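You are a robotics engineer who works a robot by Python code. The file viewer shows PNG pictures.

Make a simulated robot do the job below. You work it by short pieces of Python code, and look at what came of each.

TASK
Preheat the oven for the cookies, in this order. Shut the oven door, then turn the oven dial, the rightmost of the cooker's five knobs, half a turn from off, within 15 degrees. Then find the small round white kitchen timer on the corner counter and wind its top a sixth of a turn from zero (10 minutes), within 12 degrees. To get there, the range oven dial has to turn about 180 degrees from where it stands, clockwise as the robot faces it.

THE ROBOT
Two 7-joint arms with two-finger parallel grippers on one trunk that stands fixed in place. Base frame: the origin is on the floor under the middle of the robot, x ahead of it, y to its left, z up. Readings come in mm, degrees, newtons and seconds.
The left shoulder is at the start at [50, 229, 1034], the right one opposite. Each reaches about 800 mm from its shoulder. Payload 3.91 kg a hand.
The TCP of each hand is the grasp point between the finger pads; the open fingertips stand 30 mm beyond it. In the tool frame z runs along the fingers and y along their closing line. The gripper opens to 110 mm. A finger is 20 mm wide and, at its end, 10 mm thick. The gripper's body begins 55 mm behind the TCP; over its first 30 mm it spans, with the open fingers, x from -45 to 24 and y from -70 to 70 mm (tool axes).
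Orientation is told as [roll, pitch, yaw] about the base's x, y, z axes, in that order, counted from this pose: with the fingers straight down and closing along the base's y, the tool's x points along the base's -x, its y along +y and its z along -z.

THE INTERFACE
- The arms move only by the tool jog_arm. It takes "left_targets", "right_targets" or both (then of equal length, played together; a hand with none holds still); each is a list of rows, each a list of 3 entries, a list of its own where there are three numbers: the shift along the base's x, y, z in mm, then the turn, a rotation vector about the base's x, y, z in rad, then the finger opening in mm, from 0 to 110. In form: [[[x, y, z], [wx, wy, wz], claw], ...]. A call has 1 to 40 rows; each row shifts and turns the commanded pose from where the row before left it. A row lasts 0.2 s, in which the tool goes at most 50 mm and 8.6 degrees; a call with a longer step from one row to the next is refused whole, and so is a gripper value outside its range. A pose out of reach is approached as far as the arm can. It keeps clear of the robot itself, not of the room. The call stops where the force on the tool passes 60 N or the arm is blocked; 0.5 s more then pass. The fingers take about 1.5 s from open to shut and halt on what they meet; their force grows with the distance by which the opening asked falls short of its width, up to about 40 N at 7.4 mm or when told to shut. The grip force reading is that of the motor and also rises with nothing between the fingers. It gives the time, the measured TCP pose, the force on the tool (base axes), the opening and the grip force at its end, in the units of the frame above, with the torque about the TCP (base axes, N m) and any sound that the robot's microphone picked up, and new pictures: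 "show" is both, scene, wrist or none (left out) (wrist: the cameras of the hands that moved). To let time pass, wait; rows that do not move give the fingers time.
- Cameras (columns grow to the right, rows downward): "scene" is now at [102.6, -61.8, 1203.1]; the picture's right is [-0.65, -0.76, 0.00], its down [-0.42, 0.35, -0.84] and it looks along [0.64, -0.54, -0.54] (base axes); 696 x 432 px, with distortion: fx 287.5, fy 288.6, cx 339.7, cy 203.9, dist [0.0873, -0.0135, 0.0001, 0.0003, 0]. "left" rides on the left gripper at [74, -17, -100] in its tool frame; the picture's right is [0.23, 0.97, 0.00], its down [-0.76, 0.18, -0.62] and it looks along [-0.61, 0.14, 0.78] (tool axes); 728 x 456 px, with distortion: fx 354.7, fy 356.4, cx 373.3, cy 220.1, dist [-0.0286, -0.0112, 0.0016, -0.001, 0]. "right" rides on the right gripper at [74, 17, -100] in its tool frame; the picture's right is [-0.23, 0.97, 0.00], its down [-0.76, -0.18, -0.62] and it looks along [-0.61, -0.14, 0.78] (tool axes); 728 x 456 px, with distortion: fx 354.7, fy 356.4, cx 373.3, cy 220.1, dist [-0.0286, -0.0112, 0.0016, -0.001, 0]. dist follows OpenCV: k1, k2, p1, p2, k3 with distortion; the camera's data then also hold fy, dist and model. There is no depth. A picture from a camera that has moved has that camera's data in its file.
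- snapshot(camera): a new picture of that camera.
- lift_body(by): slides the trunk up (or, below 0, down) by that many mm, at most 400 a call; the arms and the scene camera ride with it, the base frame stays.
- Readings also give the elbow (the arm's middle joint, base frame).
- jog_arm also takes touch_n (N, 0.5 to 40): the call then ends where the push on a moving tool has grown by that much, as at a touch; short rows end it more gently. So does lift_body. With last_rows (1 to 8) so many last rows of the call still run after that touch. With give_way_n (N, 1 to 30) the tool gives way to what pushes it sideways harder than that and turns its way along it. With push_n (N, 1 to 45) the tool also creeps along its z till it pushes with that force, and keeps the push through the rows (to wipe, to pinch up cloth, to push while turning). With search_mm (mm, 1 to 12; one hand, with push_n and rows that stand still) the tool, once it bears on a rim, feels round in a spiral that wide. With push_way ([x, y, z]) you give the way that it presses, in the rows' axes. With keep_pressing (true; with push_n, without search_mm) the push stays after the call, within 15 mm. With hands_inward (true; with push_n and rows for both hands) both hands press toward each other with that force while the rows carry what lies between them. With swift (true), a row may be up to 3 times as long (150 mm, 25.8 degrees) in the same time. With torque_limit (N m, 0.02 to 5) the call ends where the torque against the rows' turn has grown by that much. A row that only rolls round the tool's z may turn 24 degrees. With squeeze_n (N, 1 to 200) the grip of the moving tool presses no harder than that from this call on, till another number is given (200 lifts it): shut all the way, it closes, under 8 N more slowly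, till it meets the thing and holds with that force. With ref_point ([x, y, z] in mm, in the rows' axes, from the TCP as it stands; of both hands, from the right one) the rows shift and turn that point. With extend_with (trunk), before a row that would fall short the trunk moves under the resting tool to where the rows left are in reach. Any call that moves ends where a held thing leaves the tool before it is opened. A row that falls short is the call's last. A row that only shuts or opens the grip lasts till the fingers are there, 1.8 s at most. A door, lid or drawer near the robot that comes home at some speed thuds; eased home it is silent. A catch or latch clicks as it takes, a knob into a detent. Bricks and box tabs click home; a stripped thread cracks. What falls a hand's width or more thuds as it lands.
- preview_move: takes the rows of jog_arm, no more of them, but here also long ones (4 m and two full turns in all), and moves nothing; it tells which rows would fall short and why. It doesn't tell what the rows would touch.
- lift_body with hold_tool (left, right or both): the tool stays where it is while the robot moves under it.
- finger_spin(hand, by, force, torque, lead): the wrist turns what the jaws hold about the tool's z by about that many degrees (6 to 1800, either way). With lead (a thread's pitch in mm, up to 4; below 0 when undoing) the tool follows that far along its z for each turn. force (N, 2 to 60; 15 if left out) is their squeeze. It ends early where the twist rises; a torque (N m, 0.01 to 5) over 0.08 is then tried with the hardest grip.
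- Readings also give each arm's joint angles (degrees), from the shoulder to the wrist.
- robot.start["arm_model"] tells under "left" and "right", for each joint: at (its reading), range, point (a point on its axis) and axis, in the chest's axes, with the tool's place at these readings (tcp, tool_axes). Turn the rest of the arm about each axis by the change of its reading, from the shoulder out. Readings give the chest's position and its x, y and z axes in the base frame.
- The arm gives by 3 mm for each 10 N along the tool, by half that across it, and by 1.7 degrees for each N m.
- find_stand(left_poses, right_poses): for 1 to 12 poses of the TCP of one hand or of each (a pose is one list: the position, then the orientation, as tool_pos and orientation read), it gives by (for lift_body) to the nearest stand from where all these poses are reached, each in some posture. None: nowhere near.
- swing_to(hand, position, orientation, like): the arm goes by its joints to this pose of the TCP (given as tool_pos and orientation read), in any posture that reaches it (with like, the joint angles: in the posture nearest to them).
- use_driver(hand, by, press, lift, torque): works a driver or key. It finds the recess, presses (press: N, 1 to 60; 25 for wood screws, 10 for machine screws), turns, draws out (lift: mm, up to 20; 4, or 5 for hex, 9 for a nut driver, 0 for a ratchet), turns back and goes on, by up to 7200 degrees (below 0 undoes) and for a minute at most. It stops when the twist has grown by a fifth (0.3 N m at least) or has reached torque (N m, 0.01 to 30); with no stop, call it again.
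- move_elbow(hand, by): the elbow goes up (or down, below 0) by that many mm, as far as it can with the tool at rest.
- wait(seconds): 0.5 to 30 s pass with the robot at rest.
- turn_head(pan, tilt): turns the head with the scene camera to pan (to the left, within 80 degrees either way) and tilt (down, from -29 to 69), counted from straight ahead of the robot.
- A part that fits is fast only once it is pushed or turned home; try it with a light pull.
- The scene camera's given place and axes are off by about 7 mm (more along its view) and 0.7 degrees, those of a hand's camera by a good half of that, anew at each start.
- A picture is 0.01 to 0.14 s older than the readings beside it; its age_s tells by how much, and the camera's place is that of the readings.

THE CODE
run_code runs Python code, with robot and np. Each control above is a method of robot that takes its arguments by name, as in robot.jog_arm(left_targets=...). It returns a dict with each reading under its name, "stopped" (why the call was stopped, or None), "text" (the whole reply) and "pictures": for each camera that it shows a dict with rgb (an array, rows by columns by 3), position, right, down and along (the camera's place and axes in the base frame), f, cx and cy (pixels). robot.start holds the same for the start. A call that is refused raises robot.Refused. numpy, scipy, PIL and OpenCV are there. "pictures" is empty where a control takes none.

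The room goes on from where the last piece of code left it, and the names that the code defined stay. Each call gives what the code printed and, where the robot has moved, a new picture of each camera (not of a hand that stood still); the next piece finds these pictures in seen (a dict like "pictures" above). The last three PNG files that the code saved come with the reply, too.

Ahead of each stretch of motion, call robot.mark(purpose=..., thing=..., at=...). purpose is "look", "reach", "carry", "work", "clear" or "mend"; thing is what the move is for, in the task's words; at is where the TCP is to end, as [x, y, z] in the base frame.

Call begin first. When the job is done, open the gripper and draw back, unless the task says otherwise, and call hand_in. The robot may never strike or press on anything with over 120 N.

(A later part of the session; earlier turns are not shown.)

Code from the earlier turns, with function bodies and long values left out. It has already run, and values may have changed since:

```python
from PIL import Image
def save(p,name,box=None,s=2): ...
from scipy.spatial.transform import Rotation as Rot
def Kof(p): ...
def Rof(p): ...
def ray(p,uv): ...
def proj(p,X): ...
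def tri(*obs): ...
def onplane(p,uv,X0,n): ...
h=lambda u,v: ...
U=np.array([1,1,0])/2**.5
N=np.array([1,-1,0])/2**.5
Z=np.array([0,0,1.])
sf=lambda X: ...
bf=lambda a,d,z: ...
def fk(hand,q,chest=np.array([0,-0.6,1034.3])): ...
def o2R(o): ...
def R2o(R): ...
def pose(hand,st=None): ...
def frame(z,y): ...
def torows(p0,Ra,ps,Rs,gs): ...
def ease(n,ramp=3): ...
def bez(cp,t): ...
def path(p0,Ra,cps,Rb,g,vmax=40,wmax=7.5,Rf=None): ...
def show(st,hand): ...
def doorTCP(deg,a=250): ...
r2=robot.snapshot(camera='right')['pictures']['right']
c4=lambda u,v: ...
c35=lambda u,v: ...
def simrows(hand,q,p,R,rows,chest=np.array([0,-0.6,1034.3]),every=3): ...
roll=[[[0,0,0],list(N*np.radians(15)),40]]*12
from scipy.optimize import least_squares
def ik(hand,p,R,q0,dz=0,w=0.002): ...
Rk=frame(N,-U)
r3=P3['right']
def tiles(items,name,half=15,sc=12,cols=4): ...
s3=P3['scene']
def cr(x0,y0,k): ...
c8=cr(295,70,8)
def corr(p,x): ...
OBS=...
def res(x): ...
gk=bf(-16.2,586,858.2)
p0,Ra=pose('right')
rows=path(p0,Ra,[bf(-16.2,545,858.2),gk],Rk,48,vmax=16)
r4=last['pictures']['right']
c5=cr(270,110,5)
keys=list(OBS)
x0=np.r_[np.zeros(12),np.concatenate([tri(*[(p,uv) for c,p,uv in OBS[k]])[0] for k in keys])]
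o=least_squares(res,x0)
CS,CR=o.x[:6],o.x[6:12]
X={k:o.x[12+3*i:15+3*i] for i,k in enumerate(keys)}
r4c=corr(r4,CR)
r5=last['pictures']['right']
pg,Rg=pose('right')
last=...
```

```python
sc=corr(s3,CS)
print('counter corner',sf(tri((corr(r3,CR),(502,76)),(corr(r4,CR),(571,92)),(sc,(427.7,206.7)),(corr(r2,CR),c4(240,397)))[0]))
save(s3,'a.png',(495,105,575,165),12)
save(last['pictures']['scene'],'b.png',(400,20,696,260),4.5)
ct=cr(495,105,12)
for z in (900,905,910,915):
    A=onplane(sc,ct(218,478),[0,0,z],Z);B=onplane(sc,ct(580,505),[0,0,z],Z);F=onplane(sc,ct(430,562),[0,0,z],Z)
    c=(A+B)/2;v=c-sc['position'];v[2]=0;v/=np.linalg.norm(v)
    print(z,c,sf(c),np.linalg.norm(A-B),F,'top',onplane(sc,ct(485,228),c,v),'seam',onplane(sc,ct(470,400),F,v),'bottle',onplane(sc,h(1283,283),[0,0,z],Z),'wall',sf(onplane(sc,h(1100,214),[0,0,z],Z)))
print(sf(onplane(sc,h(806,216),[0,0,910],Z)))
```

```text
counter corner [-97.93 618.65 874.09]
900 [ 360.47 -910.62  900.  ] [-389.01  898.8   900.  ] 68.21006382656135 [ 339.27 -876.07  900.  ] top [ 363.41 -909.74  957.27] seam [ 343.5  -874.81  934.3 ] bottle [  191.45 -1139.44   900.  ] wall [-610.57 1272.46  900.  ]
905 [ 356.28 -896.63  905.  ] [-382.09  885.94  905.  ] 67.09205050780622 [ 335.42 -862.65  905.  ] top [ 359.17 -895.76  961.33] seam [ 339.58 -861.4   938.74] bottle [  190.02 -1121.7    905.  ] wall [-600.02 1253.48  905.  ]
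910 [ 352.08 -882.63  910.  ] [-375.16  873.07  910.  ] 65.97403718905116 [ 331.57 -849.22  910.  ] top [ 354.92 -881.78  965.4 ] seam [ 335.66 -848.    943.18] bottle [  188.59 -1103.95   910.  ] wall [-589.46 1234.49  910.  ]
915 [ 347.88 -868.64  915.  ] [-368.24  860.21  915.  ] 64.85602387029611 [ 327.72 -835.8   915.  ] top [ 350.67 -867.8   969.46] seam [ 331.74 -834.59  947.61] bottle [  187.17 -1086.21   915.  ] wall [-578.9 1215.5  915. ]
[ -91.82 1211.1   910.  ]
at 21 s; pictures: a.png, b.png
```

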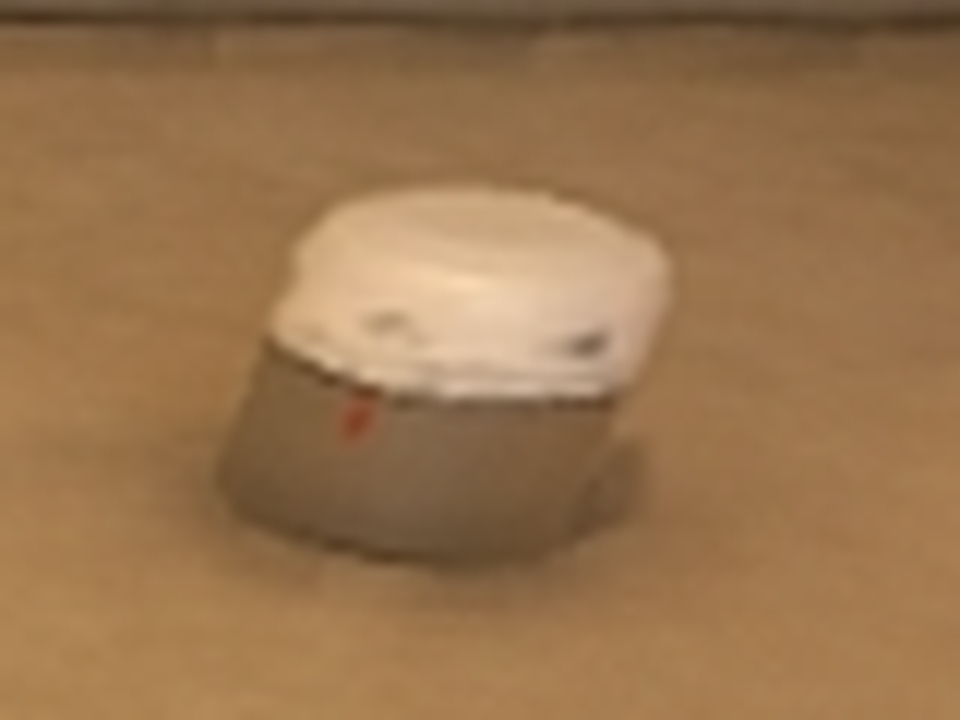

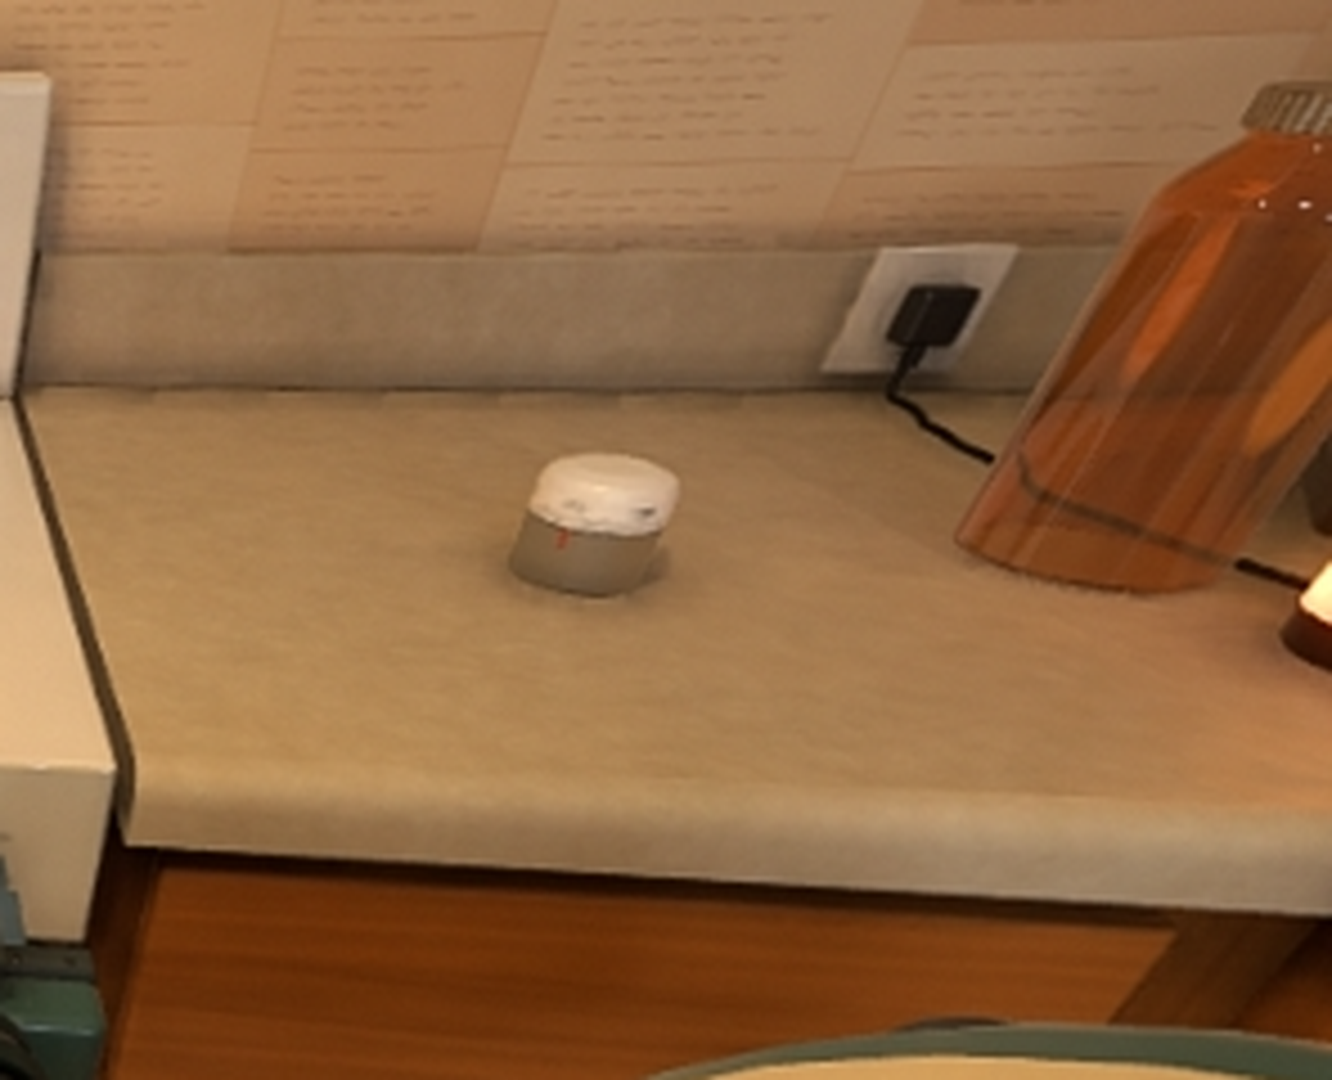

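```python
from scipy.interpolate import CubicSpline, PchipInterpolator
def tpose(c,az,th=38,ztip=956,past=8):
    az,th=np.radians([az,th]);hd=np.array([np.cos(az),np.sin(az),0]);zt=hd*np.cos(th)-Z*np.sin(th)
    R=frame(zt,np.cross(Z,hd));tip=np.array([c[0],c[1],ztip])+past*hd
    return tip-30*zt,R
tc=np.array([350,-876,956.])
pt,Rt=tpose(tc,-35);pret=pt-85*Rt[:,2];print(sf(pt),sf(pret))
p0,Ra=pose('right');rv=Rot.from_matrix(Rt@Ra.T).as_rotvec()
def spl(W,F,Tn,g):
    cp=CubicSpline(Tn,np.array(W),bc_type='clamped');cf=PchipInterpolator(Tn,F)
    ts=np.arange(1,Tn[-1]+1);ps=cp(ts);Rs=[Rot.from_rotvec(rv*cf(t)).as_matrix()@Ra for t in ts]
    return torows(p0,Ra,ps,Rs,[g(t) for t in ts]),ps,Rs
W=[p0,bf(-15,545,862),bf(-8,543,915),bf(-15,600,985),bf(-150,710,1030),pret]
rowsT,ps,Rs=spl(W,[0,0,0.1,0.3,0.7,1],[0,3,6,9,15,23],lambda t:56 if t<4 else 90)
for p,R,row in zip(ps,Rs,rowsT): print(sf(p+30*R[:,2]).round(0),'cam',sf(p+R@[74,17,-100]).round(0),round(np.linalg.norm(row[0])))
rin=path(pret,Rt,[pt],Rt,90,vmax=25)
pp=[tpose(tc,a) for a in np.linspace(-40,-95,12)]
rturn=torows(pt,Rt,[x[0] for x in pp],[x[1] for x in pp],[90]*12)
simrows('right',last['right_joint angles'],p0,Ra,rowsT+rin+rturn,every=2)
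print(robot.preview_move(right_targets=rowsT+[[list(pt-pret),[0,0,0],90]]+rturn)['text'])
```

```text
[-374.65  851.51  974.47] [-386.29  785.55 1026.8 ]
[-16. 610. 856.] cam [  1. 479. 783.] 8
[-16. 592. 857.] cam [  1. 462. 784.] 17
[-15. 575. 862.] cam [  2. 444. 789.] 18
[-13. 566. 874.] cam [  4. 434. 802.] 16
[-10. 565. 891.] cam [  6. 432. 823.] 19
[ -8. 573. 913.] cam [  7. 438. 849.] 24
[ -6. 588. 936.] cam [  7. 450. 877.] 29
[ -8. 608. 959.] cam [  3. 467. 906.] 31
[-14. 629. 979.] cam [ -4. 486. 933.] 31
[-24. 650. 994.] cam [-17. 505. 954.] 29
[ -39.  669. 1004.] cam [-34. 523. 972.] 28
[ -59.  688. 1011.] cam [-56. 539. 985.] 29
[ -84.  705. 1015.] cam [-82. 556. 995.] 31
[-113.  721. 1016.] cam [-113.  571. 1003.] 34
[-147.  737. 1016.] cam [-148.  586. 1009.] 37
[-184.  751. 1016.] cam [-187.  601. 1013.] 41
[-224.  765. 1015.] cam [-228.  615. 1017.] 42
[-263.  777. 1014.] cam [-268.  627. 1020.] 42
[-300.  788. 1013.] cam [-306.  638. 1022.] 39
[-333.  797. 1011.] cam [-340.  647. 1025.] 34
[-359.  804. 1010.] cam [-367.  654. 1027.] 27
[-376.  808. 1009.] cam [-384.  659. 1028.] 18
[-382.  809. 1008.] cam [-391.  660. 1030.] 6
0 [  1.  67. -34. 132. -38. -97.  96.] 0.1 elbow [-313.  409.  902.]
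2 [  -0.   65.  -36.  138.  -42. -102.   93.] 0.0 elbow [-310.  403.  891.]
4 [   3.   65.  -34.  143.  -37. -105.   87.] 0.0 elbow [-306.  410.  894.]
6 [   9.   69.  -23.  144.  -19. -104.   82.] 9.9 elbow [-305.  426.  921.]
8 [ 10.  79.  -8. 141.   5. -97.  81.] 0.0 elbow [-320.  434.  976.]
10 [ -7.  76.  22. 134.  19. -88.  67.] 0.0 elbow [-334.  419.  965.]
12 [ -9.  69.  37. 126.  29. -84.  49.] 0.2 elbow [-334.  405.  932.]
14 [-10.  64.  49. 116.  38. -82.  32.] 0.1 elbow [-335.  394.  913.]
16 [-11.  63.  59. 104.  46. -81.  14.] 0.0 elbow [-337.  389.  908.]
18 [-10.  65.  67.  88.  51. -81.  -1.] 0.0 elbow [-341.  393.  922.]
20 [-10.  70.  71.  73.  54. -81. -13.] 0.0 elbow [-344.  402.  946.]
22 [-10.  73.  72.  65.  55. -81. -18.] 0.0 elbow [-345.  407.  963.]
24 [-10.  74.  67.  61.  58. -76. -18.] 0.0 elbow [-344.  410.  968.]
26 [ -9.  78.  55.  51.  66. -66. -20.] 0.1 elbow [-341.  418.  987.]
28 [ -8.  82.  45.  45.  74. -60. -21.] 0.0 elbow [-338.  423. 1003.]
30 [-11.  80.  47.  53.  61. -59.  -3.] 0.0 elbow [-341.  419.  992.]
32 [-13.  81.  45.  58.  52. -60.  14.] 0.0 elbow [-341.  419.  995.]
34 [-15.  84.  39.  59.  46. -61.  31.] 0.0 elbow [-339.  423. 1010.]
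36 [-19.  90.  31.  58.  47. -63.  48.] 0.0 elbow [-332.  431. 1039.]
38 [-28.  99.  26.  53.  53. -63.  63.] 0.0 elbow [-312.  444. 1076.]
40 [-41. 107.  26.  46.  62. -65.  72.] 0.0 elbow [-278.  462. 1098.]
right hand would fall short: row 6, 7, 8, 9 (row 6: joint 4 at its end (1 is at the shoulder); short by 18.0 mm and 1.0 degrees; another posture of the arm reaches the last pose; with extend_with the robot looks for a place from which the rows are in reach)
at 21 s; pictures: scene
```

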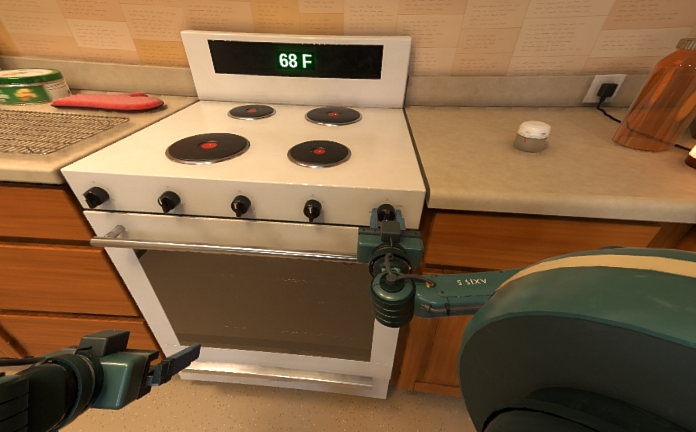

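```python
W=[p0,bf(-15,562,872),bf(-10,570,932),bf(-22,620,995),bf(-165,720,1032),pret]
rowsT,ps,Rs=spl(W,[0,0,0.12,0.33,0.72,1],[0,3,6,9,14,21],lambda t:62 if t<4 else 90)
for p,R,row in zip(ps,Rs,rowsT): print(sf(p+30*R[:,2]).round(0),'cam',sf(p+R@[74,17,-100]).round(0),round(np.linalg.norm(row[0])))
print(robot.preview_move(right_targets=rowsT+[[list(pt-pret),[0,0,0],90]]+rturn)['text'])
```

```text
[-16. 613. 857.] cam [  1. 482. 785.] 5
[-16. 602. 862.] cam [  2. 471. 789.] 12
[-15. 592. 872.] cam [  2. 461. 799.] 14
[-13. 588. 887.] cam [  3. 457. 816.] 17
[-11. 591. 907.] cam [  4. 457. 840.] 21
[ -9. 600. 929.] cam [  5. 464. 867.] 25
[ -9. 613. 951.] cam [  3. 475. 894.] 27
[-12. 630. 971.] cam [ -1. 489. 921.] 28
[-20. 649. 988.] cam [-12. 505. 945.] 28
[ -36.  669. 1001.] cam [-30. 523. 965.] 30
[ -59.  690. 1009.] cam [-55. 542. 982.] 33
[ -88.  709. 1015.] cam [-87. 560. 995.] 37
[-123.  729. 1017.] cam [-123.  579. 1005.] 40
[-162.  746. 1018.] cam [-164.  596. 1012.] 43
[-204.  762. 1018.] cam [-207.  612. 1017.] 46
[-247.  776. 1017.] cam [-252.  626. 1021.] 46
[-289.  788. 1015.] cam [-294.  638. 1024.] 43
[-326.  797. 1013.] cam [-332.  647. 1026.] 38
[-355.  804. 1011.] cam [-363.  654. 1027.] 31
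[-375.  808. 1009.] cam [-383.  659. 1029.] 20
[-382.  809. 1008.] cam [-391.  660. 1030.] 7
every row is in reach
at 21 s; pictures: scene
```

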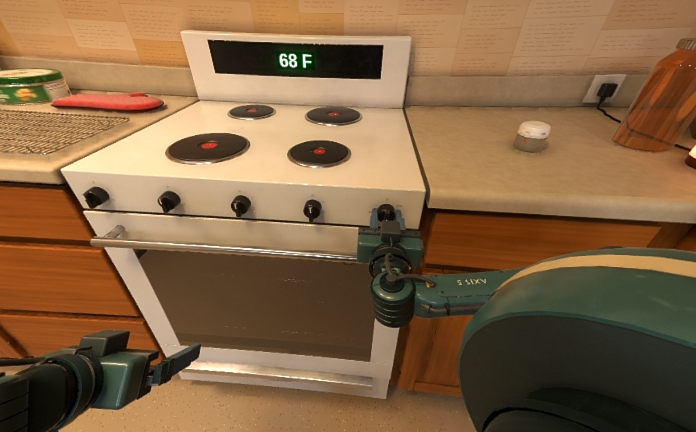

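```python
robot.mark(purpose="clear",thing="oven dial",at=p0.tolist())
last=robot.jog_arm(right_targets=[[[0,0,0],[0,0,0],56]])
print(last['right_gripper_width'],last['stopped'])
if last['right_gripper_width']>48:
    robot.mark(purpose="reach",thing="kitchen timer",at=pret.tolist())
    last=robot.jog_arm(right_targets=rowsT,show='both')
    show(last,'right');P7=last['pictures'];r7=P7['right']
```

```text
56.2 None
stopped None t 26.7
sf [-386.5   784.32 1028.9 ]
clock: 26.7
right_tool_pos: [281.3, -827.9, 1028.9]
right_orientation: [-0.3, -52.3, -34.3]
right_contact_force: [0.3, -0.1, 0.8]
right_ft_torque: [0.04, -0.02, 0.03]
right_gripper_width: 90.3
right_grip_force: 0.1
right_joint angles: [51.8, 116.0, -57.3, 65.2, 117.9, -43.1, -16.1]
right_elbow: [-36.5, -515.5, 1117.5]
right joints allow a turn about the tool's z of: [210.0, -160.0]
trunk travel left (down, up): [-254.0, 249.0]
chest position: [-0.0, 0.5, 1033.7]
chest axes: [[1.0, 0.0, 0.0], [0.0, 1.0, -0.0001], [0.0, 0.0001, 1.0]]
head pan, tilt: [-40.2, 33.0]
at 27 s; pictures: scene, right
```

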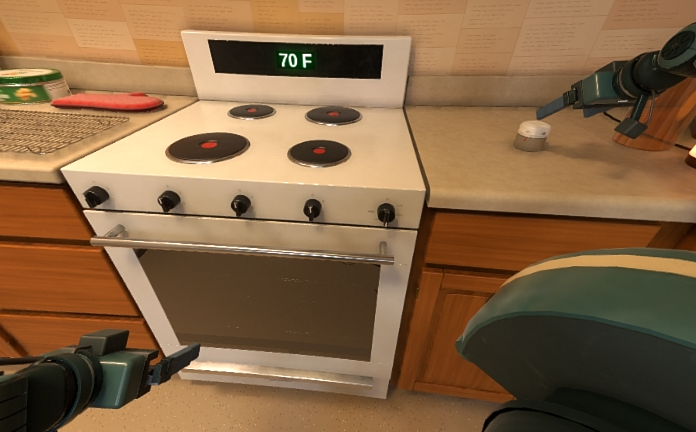

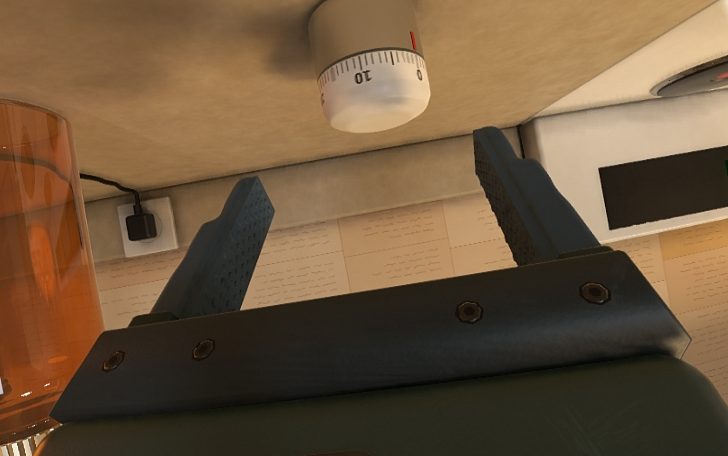

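```python
save(r7,'a.png',(295,0,445,145),7)
save(P7['scene'],'b.png',(495,95,575,165),12)
save(P7['scene'],'c.png',(350,180,430,240),12)
```

```text
at 27 s; pictures: a.png, b.png, c.png
```

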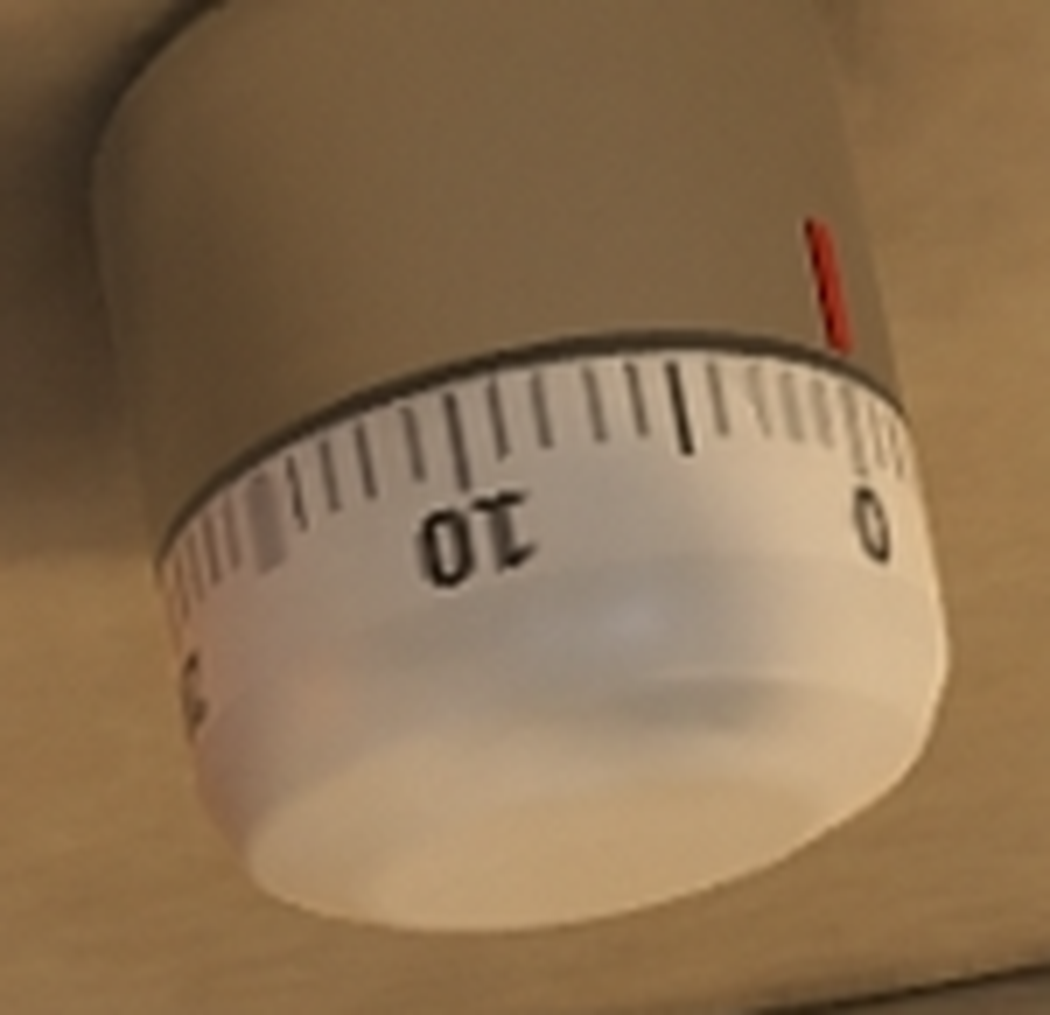

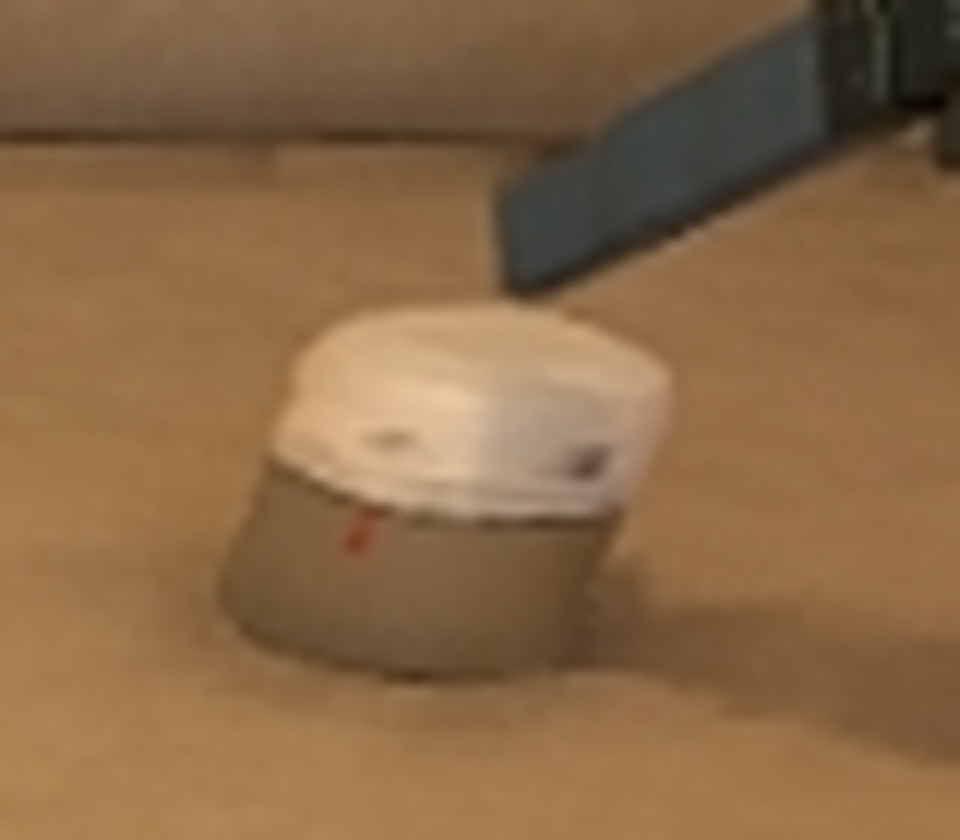

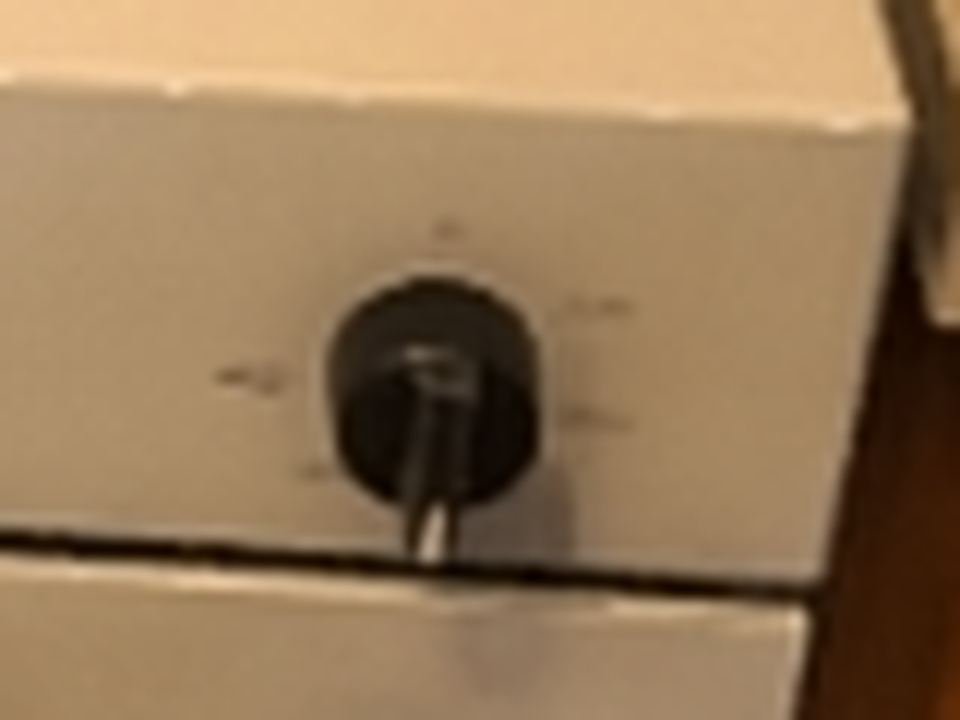

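```python
c7=cr(295,0,7);cz=cr(495,95,12)
r7c=corr(r7,CR);s7c=corr(P7['scene'],CS)
print('red',tri((r7c,c7(828,285)),(s7c,cz(360,535))),'10',tri((r7c,c7(477,538)),(s7c,cz(586,462))),'0',tri((r7c,c7(872,524)),(s7c,cz(390,442))))
p0,Ra=pose('right');print('tip',proj(s7c,[p0+Ra@[10,50,30],p0+Ra@[-10,50,30]]),cz(510,298),cz(497,195))
def circ(p,uv,c,rr,z):
    a=np.linspace(0,2*np.pi,2881);P=proj(p,np.c_[c[0]+rr*np.cos(a),c[1]+rr*np.sin(a),np.full_like(a,z)])
    i=np.argmin(np.linalg.norm(P[:-1]-uv,axis=1));t=P[i+1]-P[i];t/=np.linalg.norm(t);e=np.array(uv)-P[i];return t[0]*e[1]-t[1]*e[0]
def sil(p,uv,c,rr):
    o,d=ray(p,uv);n=np.array([-d[1],d[0]]);n/=np.linalg.norm(n);return (abs((c[:2]-o[:2])@n)-rr)*p['f']/np.linalg.norm(c[:2]-o[:2])
def rt(x):
    c=x[:2];rr=x[2];s_=corr(s7c,np.r_[0,0,0,x[5:7],0]);o=[]
    o+=[circ(r7c,c7(*uv),c,rr,x[3]) for uv in [(165,548),(220,478),(330,402),(450,360),(630,337),(780,350),(860,380),(900,410)]]
    o+=[circ(r7c,c7(*uv),c,rr,x[4]) for uv in [(100,140),(125,90),(215,5)]]
    o+=[sil(r7c,c7(*uv),c,rr) for uv in [(95,210),(157,570),(905,415),(945,640)]]
    o+=[circ(s_,cz(*uv),c,rr,x[3]) for uv in [(290,472),(370,505),(480,522),(600,518)]]
    o+=[circ(s_,cz(*uv),c,rr,x[4]) for uv in [(230,620),(300,660),(430,682),(540,668)]]
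    o+=[sil(s_,cz(*uv),c,rr) for uv in [(220,590),(270,460),(627,512),(670,395)]]
    return np.r_[np.array(o)/.5,x[5:7]/.25]
o=least_squares(rt,[350,-876,32,945,912,0,0],diff_step=None);print(o.x,np.sqrt((o.fun**2).mean()))
tx=o.x;v=np.r_[tx[:2]-r7c['position'][:2],0];v/=np.linalg.norm(v)
print('top',onplane(r7c,c7(600,850),[tx[0],tx[1],0],v),'shoulder',onplane(r7c,c7(946,660),[tx[0],tx[1],0]-5*v,v),onplane(r7c,c7(197,760),[tx[0],tx[1],0]-5*v,v))
```

```text
red (array([ 350.29, -836.85,  940.99]), array([2.52, 2.52])) 10 (array([ 322.59, -851.15,  959.53]), array([2.39, 2.39])) 0 (array([ 351.18, -837.24,  959.26]), array([2.16, 2.16]))
tip [[539.98 118.05]
 [539.23 108.88]] (537.0416666666666, 119.375) (535.9583333333334, 110.79166666666667)
[ 349.9  -868.21   30.84  949.28  917.5     0.39   -0.01] 0.7975873004243252
top [ 350.31 -867.7   976.43] shoulder [ 365.25 -841.59  968.21] [ 326.98 -888.28  964.3 ]
at 27 s; pictures: none, as the robot has not moved
```

```python
tc=np.array([350.3,-868.5,958.])
pt,Rt=tpose(tc,-35,ztip=959,past=9)
p0,Ra=pose('right')
robot.mark(purpose="reach",thing="kitchen timer",at=pt.tolist())
last=robot.jog_arm(right_targets=path(p0,Ra,[pt],Rt,80,vmax=20),show='both')
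show(last,'right');P8=last['pictures'];r8=P8['right']
save(r8,'a.png',(260,30,470,250),5)
save(P8['scene'],'b.png',(495,95,575,165),12)
```

```text
stopped None t 28.5
sf [-369.32  848.17  976.2 ]
clock: 28.5
right_tool_pos: [338.6, -860.9, 976.2]
right_orientation: [-0.3, -52.3, -34.9]
right_contact_force: [0.1, 0.2, 0.0]
right_ft_torque: [-0.01, 0.03, 0.01]
right_gripper_width: 80.1
right_grip_force: 0.0
right_joint angles: [46.7, 100.0, -48.1, 49.1, 110.7, -43.2, -19.1]
right_elbow: [30.3, -541.6, 1067.5]
right joints allow a turn about the tool's z of: [200.0, -150.0]
trunk travel left (down, up): [-254.0, 249.0]
chest position: [-0.0, 0.4, 1033.7]
chest axes: [[1.0, 0.0, 0.0], [0.0, 1.0, 0.0], [0.0, 0.0, 1.0]]
head pan, tilt: [-40.2, 33.0]
at 28 s; pictures: scene, right, a.png, b.png
```

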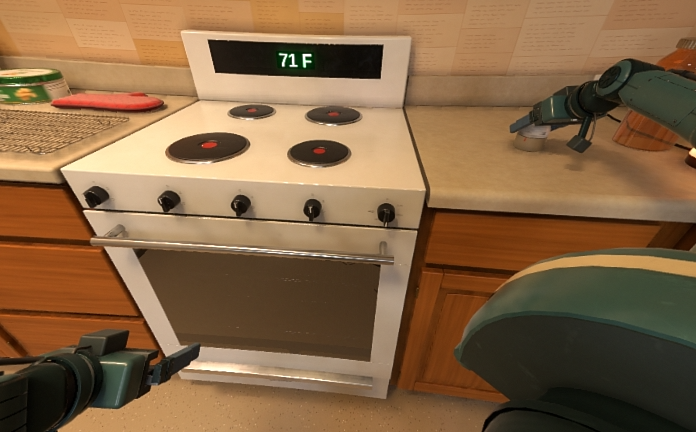

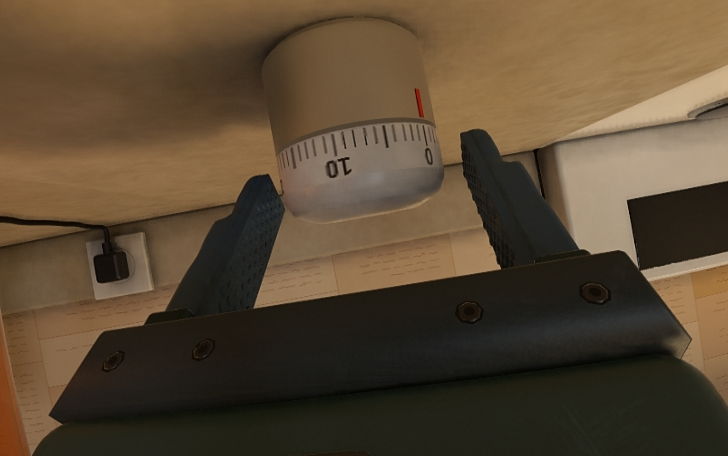

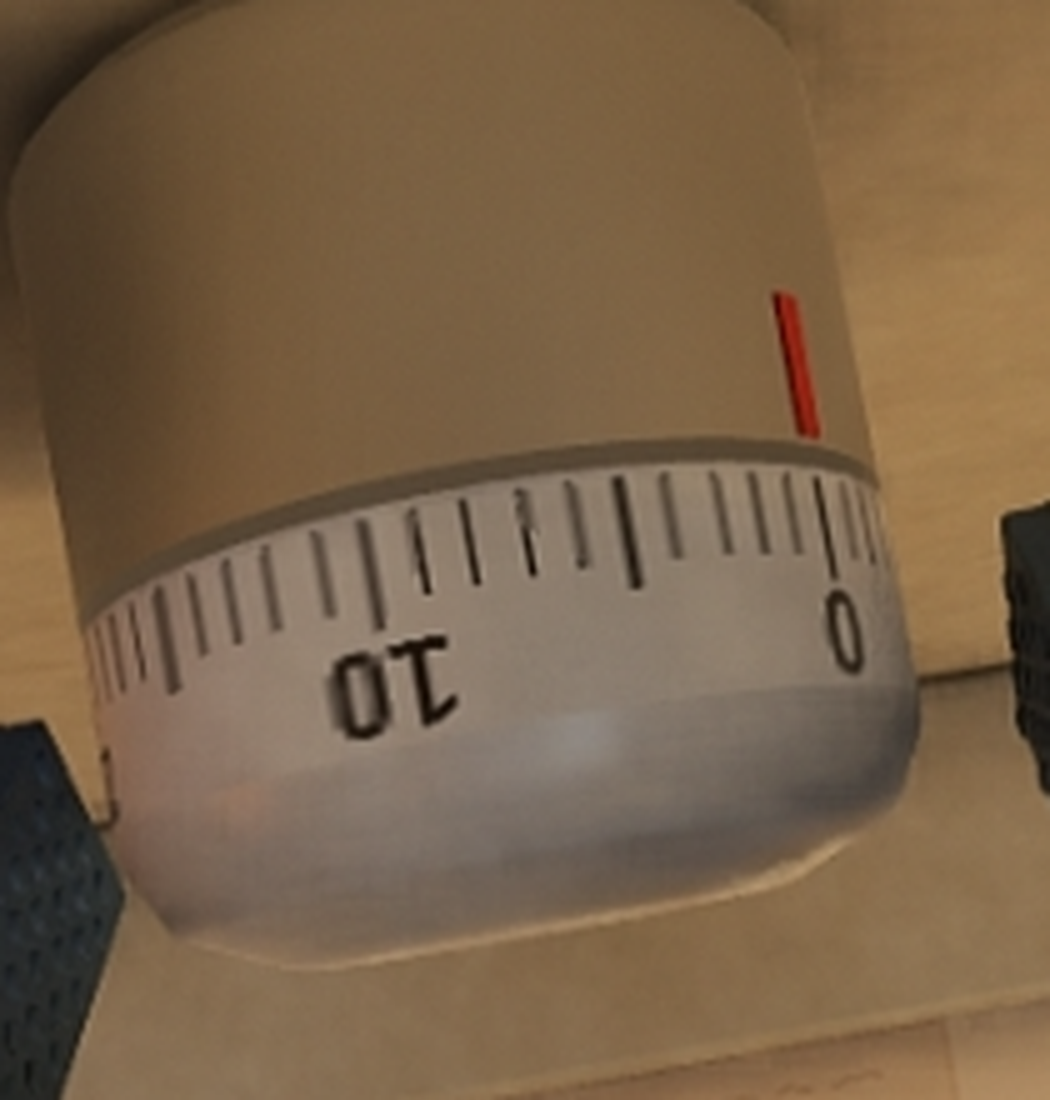

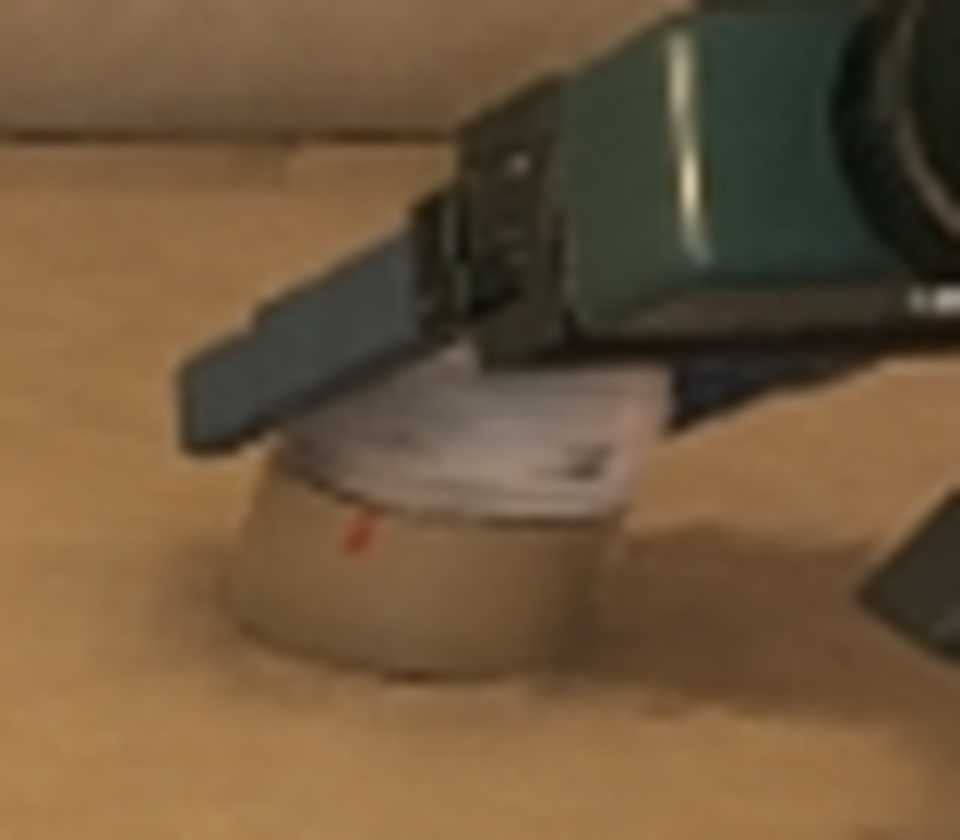

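```python
c9=cr(260,30,5);r8c=corr(r8,CR)
for a,b in [((828,285),(797,365)),((477,538),(394,688)),((872,524),(845,632)),((688,453),(637,588))]: print(tri((r7c,c7(*a)),(r8c,c9(*b))))
def rt2(x):
    c=x[:2];rr=x[2];o=[]
    o+=[circ(r7c,c7(*uv),c,rr,x[3]) for uv in [(165,548),(220,478),(330,402),(450,360),(630,337),(780,350),(860,380),(900,410)]]
    o+=[circ(r7c,c7(*uv),c,rr,x[4]) for uv in [(100,140),(125,90),(215,5)]]
    o+=[sil(r7c,c7(*uv),c,rr) for uv in [(95,210),(157,570),(905,415),(945,640)]]
    o+=[circ(r8c,c9(*uv),c,rr,x[3]) for uv in [(110,590),(200,550),(350,498),(500,465),(650,448),(800,453),(860,468)]]
    o+=[circ(r8c,c9(*uv),c,rr,x[4]) for uv in [(30,135),(100,62),(200,3),(760,15)]]
    o+=[sil(r8c,c9(*uv),c,rr) for uv in [(10,230),(80,610),(877,480),(917,680),(802,100)]]
    return np.array(o)/.5
o=least_squares(rt2,tx[:5]);print(o.x,np.sqrt((o.fun**2).mean()));tx2=o.x
p0,Ra=pose('right');hd=np.array([np.cos(np.radians(-35)),np.sin(np.radians(-35)),0]);lf=np.cross(Z,hd)
for y in (40,-40):
    for x in (10,-10):
        q=p0+Ra@[x,y,30]-[tx2[0],tx2[1],tx2[3]];print(x,y,np.array([q@hd,q@lf,q[2]]))
```

```text
(array([ 351.98, -837.04,  943.15]), array([0.62, 0.62]))
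(array([ 324.61, -852.27,  961.39]), array([0.38, 0.38]))
(array([ 351.26, -836.62,  961.72]), array([0.63, 0.63]))
(array([ 335.59, -840.77,  957.93]), array([0.53, 0.53]))
[ 351.56 -868.81   31.5   949.15  916.29] 1.7932513096649298
10 40 [ 2.57 38.92  0.66]
-10 40 [14.8  38.94 16.49]
10 -40 [  2.38 -41.08   0.92]
-10 -40 [ 14.61 -41.06  16.75]
at 28 s; pictures: none, as the robot has not moved
```

```python
tc=np.array([351.5,-868.8,959.])
robot.mark(purpose="work",thing="kitchen timer",at=tpose(tc,-96,ztip=960,past=9)[0].tolist())
last=robot.jog_arm(right_targets=[[(1.0*lf+0.5*hd+1.5*Z).tolist(),[0,0,0],72],[[0,0,0],[0,0,0],0]],squeeze_n=20,show='wrist')
show(last,'right');r9=last['pictures']['right'];pg,Rg=pose('right')
if last['stopped'] is None and 56<last['right_gripper_width']<68:
    rows=[[[0,0,0],[0,0,-np.radians(a)],0] for a in (0,0,0,0,2,4,4,4,4,2)]
    last=robot.jog_arm(right_targets=rows,ref_point=(tc-pg).tolist(),push_n=6,push_way=[0,0,-1],keep_pressing=True,show='both')
    show(last,'right');r10=last['pictures']['right']
    im=Image.new('RGB',(1440,720))
    for i,p in enumerate((r9,r10)): im.paste(Image.fromarray(p['rgb']).crop((240,0,480,240)).resize((720,720),Image.LANCZOS).rotate(180),(720*i,0))
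    im.save('a.png')
```

```text
stopped None t 29.7
sf [-367.55  847.26  976.7 ]
clock: 29.7
right_tool_pos: [339.2, -859.0, 976.7]
right_orientation: [-0.2, -52.2, -35.3]
right_contact_force: [-0.1, 1.2, -0.5]
right_ft_torque: [0.0, -0.01, 0.05]
right_gripper_width: 61.1
right_grip_force: 16.8
right_joint angles: [46.2, 99.7, -46.7, 48.8, 109.3, -43.7, -18.3]
right_elbow: [31.6, -537.8, 1071.1]
right joints allow a turn about the tool's z of: [200.0, -150.0]
trunk travel left (down, up): [-254.0, 249.0]
chest position: [-0.0, 0.4, 1033.7]
chest axes: [[1.0, 0.0, 0.0], [0.0, 1.0, 0.0], [0.0, 0.0, 1.0]]
head pan, tilt: [-40.2, 33.0]
stopped None t 32.1
sf [-362.89  846.83  977.6 ]
clock: 32.1
right_tool_pos: [342.2, -855.4, 977.6]
right_orientation: [-0.4, -52.4, -55.3]
right_contact_force: [-2.9, -0.6, 4.7]
right_still pressing with: 6
right_ft_torque: [-0.04, 0.0, -0.02]
right_gripper_width: 61.1
right_grip_force: 17.0
right_joint angles: [31.0, 103.4, -39.3, 60.3, 81.4, -40.5, 28.4]
right_elbow: [31.5, -532.2, 1092.1]
right joints allow a turn about the tool's z of: [140.0, -200.0]
trunk travel left (down, up): [-254.0, 249.0]
chest position: [-0.4, 0.8, 1033.7]
chest axes: [[1.0, 0.0, 0.0005], [0.0, 1.0, -0.0006], [-0.0005, 0.0006, 1.0]]
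head pan, tilt: [-40.2, 33.0]
at 32 s; pictures: scene, right, a.png
```

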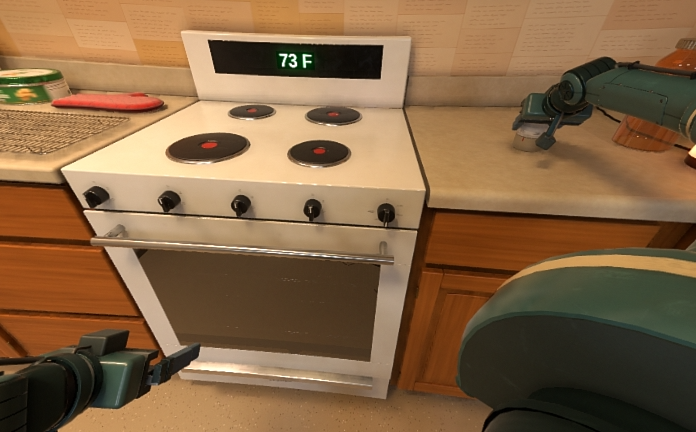

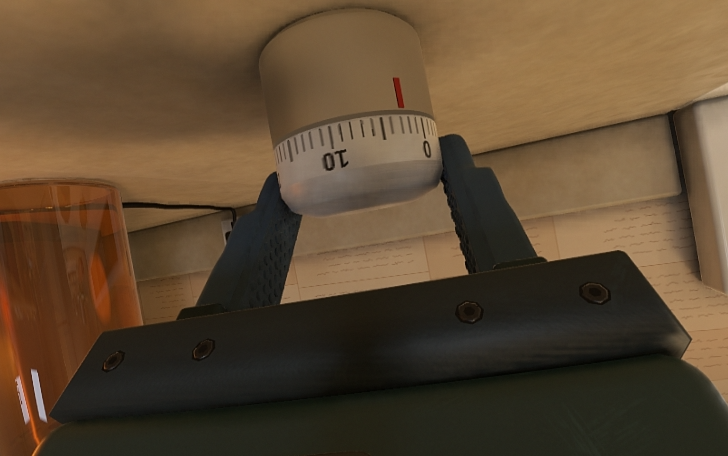

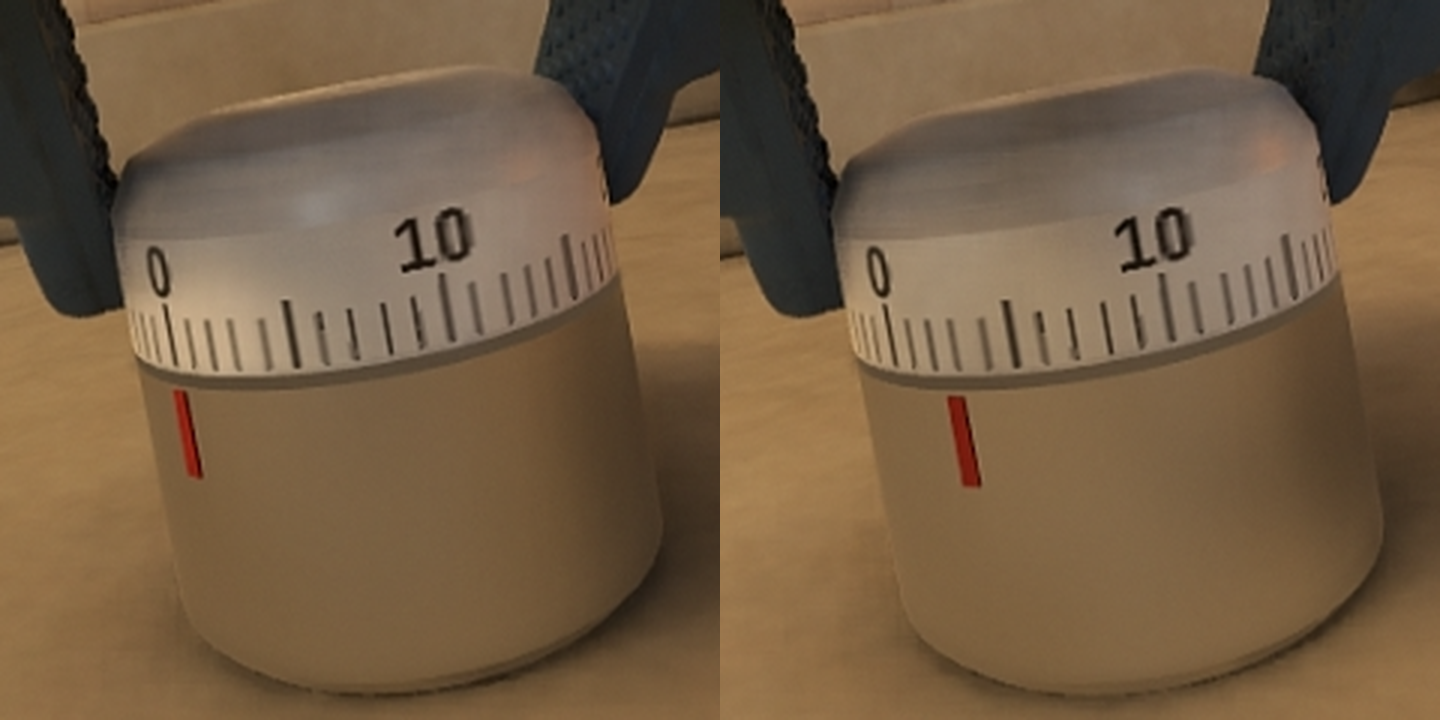

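```python
def reading(p,st,tick10):
    pc=corr(p,CR);pp,RR=pose('right',st);c=pp+RR@Rg.T@(tc-pg)
    a=p['rgb'].astype(int)[:200,250:470];m=(a[...,0]>2.6*a[...,1])&(a[...,0]>80);ys,xs=np.nonzero(m);uv=(xs.mean()+250,ys.mean())
    def az(uv,rr):
        o,d=ray(pc,uv);e=o[:2]-c[:2];A=d[:2]@d[:2];B=e@d[:2];t=(-B-np.sqrt(B*B-A*(e@e-rr*rr)))/A;q=e+t*d[:2];return np.degrees(np.arctan2(q[1],q[0]))
    return c,az(uv,31.9),az(tick10,31.5),60-(az(tick10,31.5)-az(uv,31.9))
t10=lambda u,v:(240+(720-u)/3-.5,(720-v)/3-.5)
print(reading(r10,last,t10(1166-720,308)))
p0,Ra=pose('right');c=p0+Ra@Rg.T@(tc-pg)
Rz=lambda a:Rot.from_rotvec([0,0,np.radians(a)]).as_matrix()
aa=np.arange(1,14)*-4
print(robot.preview_move(right_targets=torows(p0,Ra,[c+Rz(a)@(p0-c) for a in aa],[Rz(a)@Ra for a in aa],[0]*13))['text'])
```

```text
(array([ 350.37, -868.91,  959.96]), np.float64(82.3970590094618), np.float64(127.08726969275621), np.float64(15.30978931670559))
every row is in reach
at 32 s; pictures: scene
```

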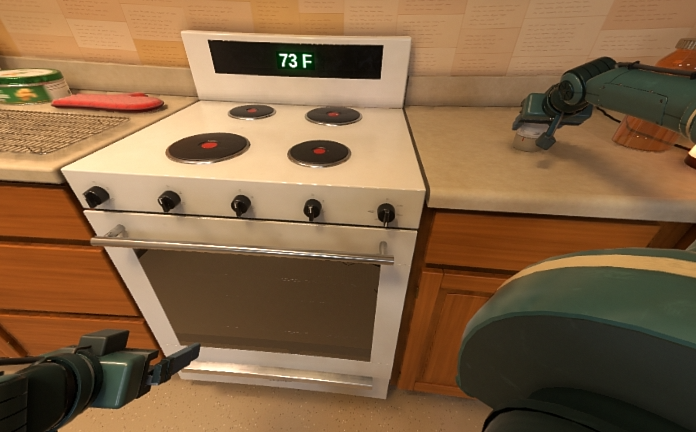

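```python
robot.mark(purpose="work",thing="kitchen timer",at=(c+Rz(-46)@(p0-c)).tolist())
rows=[[[0,0,0],[0,0,-np.radians(a)],0] for a in (2,4,4,4,4,4,4,4,4,4,4,3,1)]
last=robot.jog_arm(right_targets=rows,ref_point=(c-p0).tolist(),push_n=8,push_way=[0,0,-1],keep_pressing=True,show='both')
show(last,'right');r11=last['pictures']['right']
print(reading(r11,last,t10(1166-720,308)))
Image.fromarray(r11['rgb']).crop((240,0,480,240)).resize((720,720),Image.LANCZOS).rotate(180).save('a.png')
```

```text
stopped None t 35.1
sf [-353.55  855.03  977.9 ]
clock: 35.1
right_tool_pos: [354.6, -854.6, 977.9]
right_orientation: [0.0, -52.6, -101.4]
right_contact_force: [-0.9, -0.2, 7.7]
right_still pressing with: 8
right_ft_torque: [-0.04, 0.21, 0.02]
right_gripper_width: 61.1
right_grip_force: 16.9
right_joint angles: [66.3, 66.4, -19.8, 40.5, 0.1, -81.7, 55.4]
right_elbow: [175.7, -512.7, 999.4]
right joints allow a turn about the tool's z of: [130.0, -230.0]
trunk travel left (down, up): [-254.0, 249.0]
chest position: [-0.1, 1.3, 1033.7]
chest axes: [[1.0, 0.0001, 0.0005], [-0.0001, 1.0, -0.0012], [-0.0005, 0.0012, 1.0]]
head pan, tilt: [-40.2, 33.0]
(array([ 350.68, -869.95,  960.31]), np.float64(75.22034886899743), np.float64(81.81380555824211), np.float64(53.406543310755325))
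at 35 s; pictures: scene, right, a.png
```

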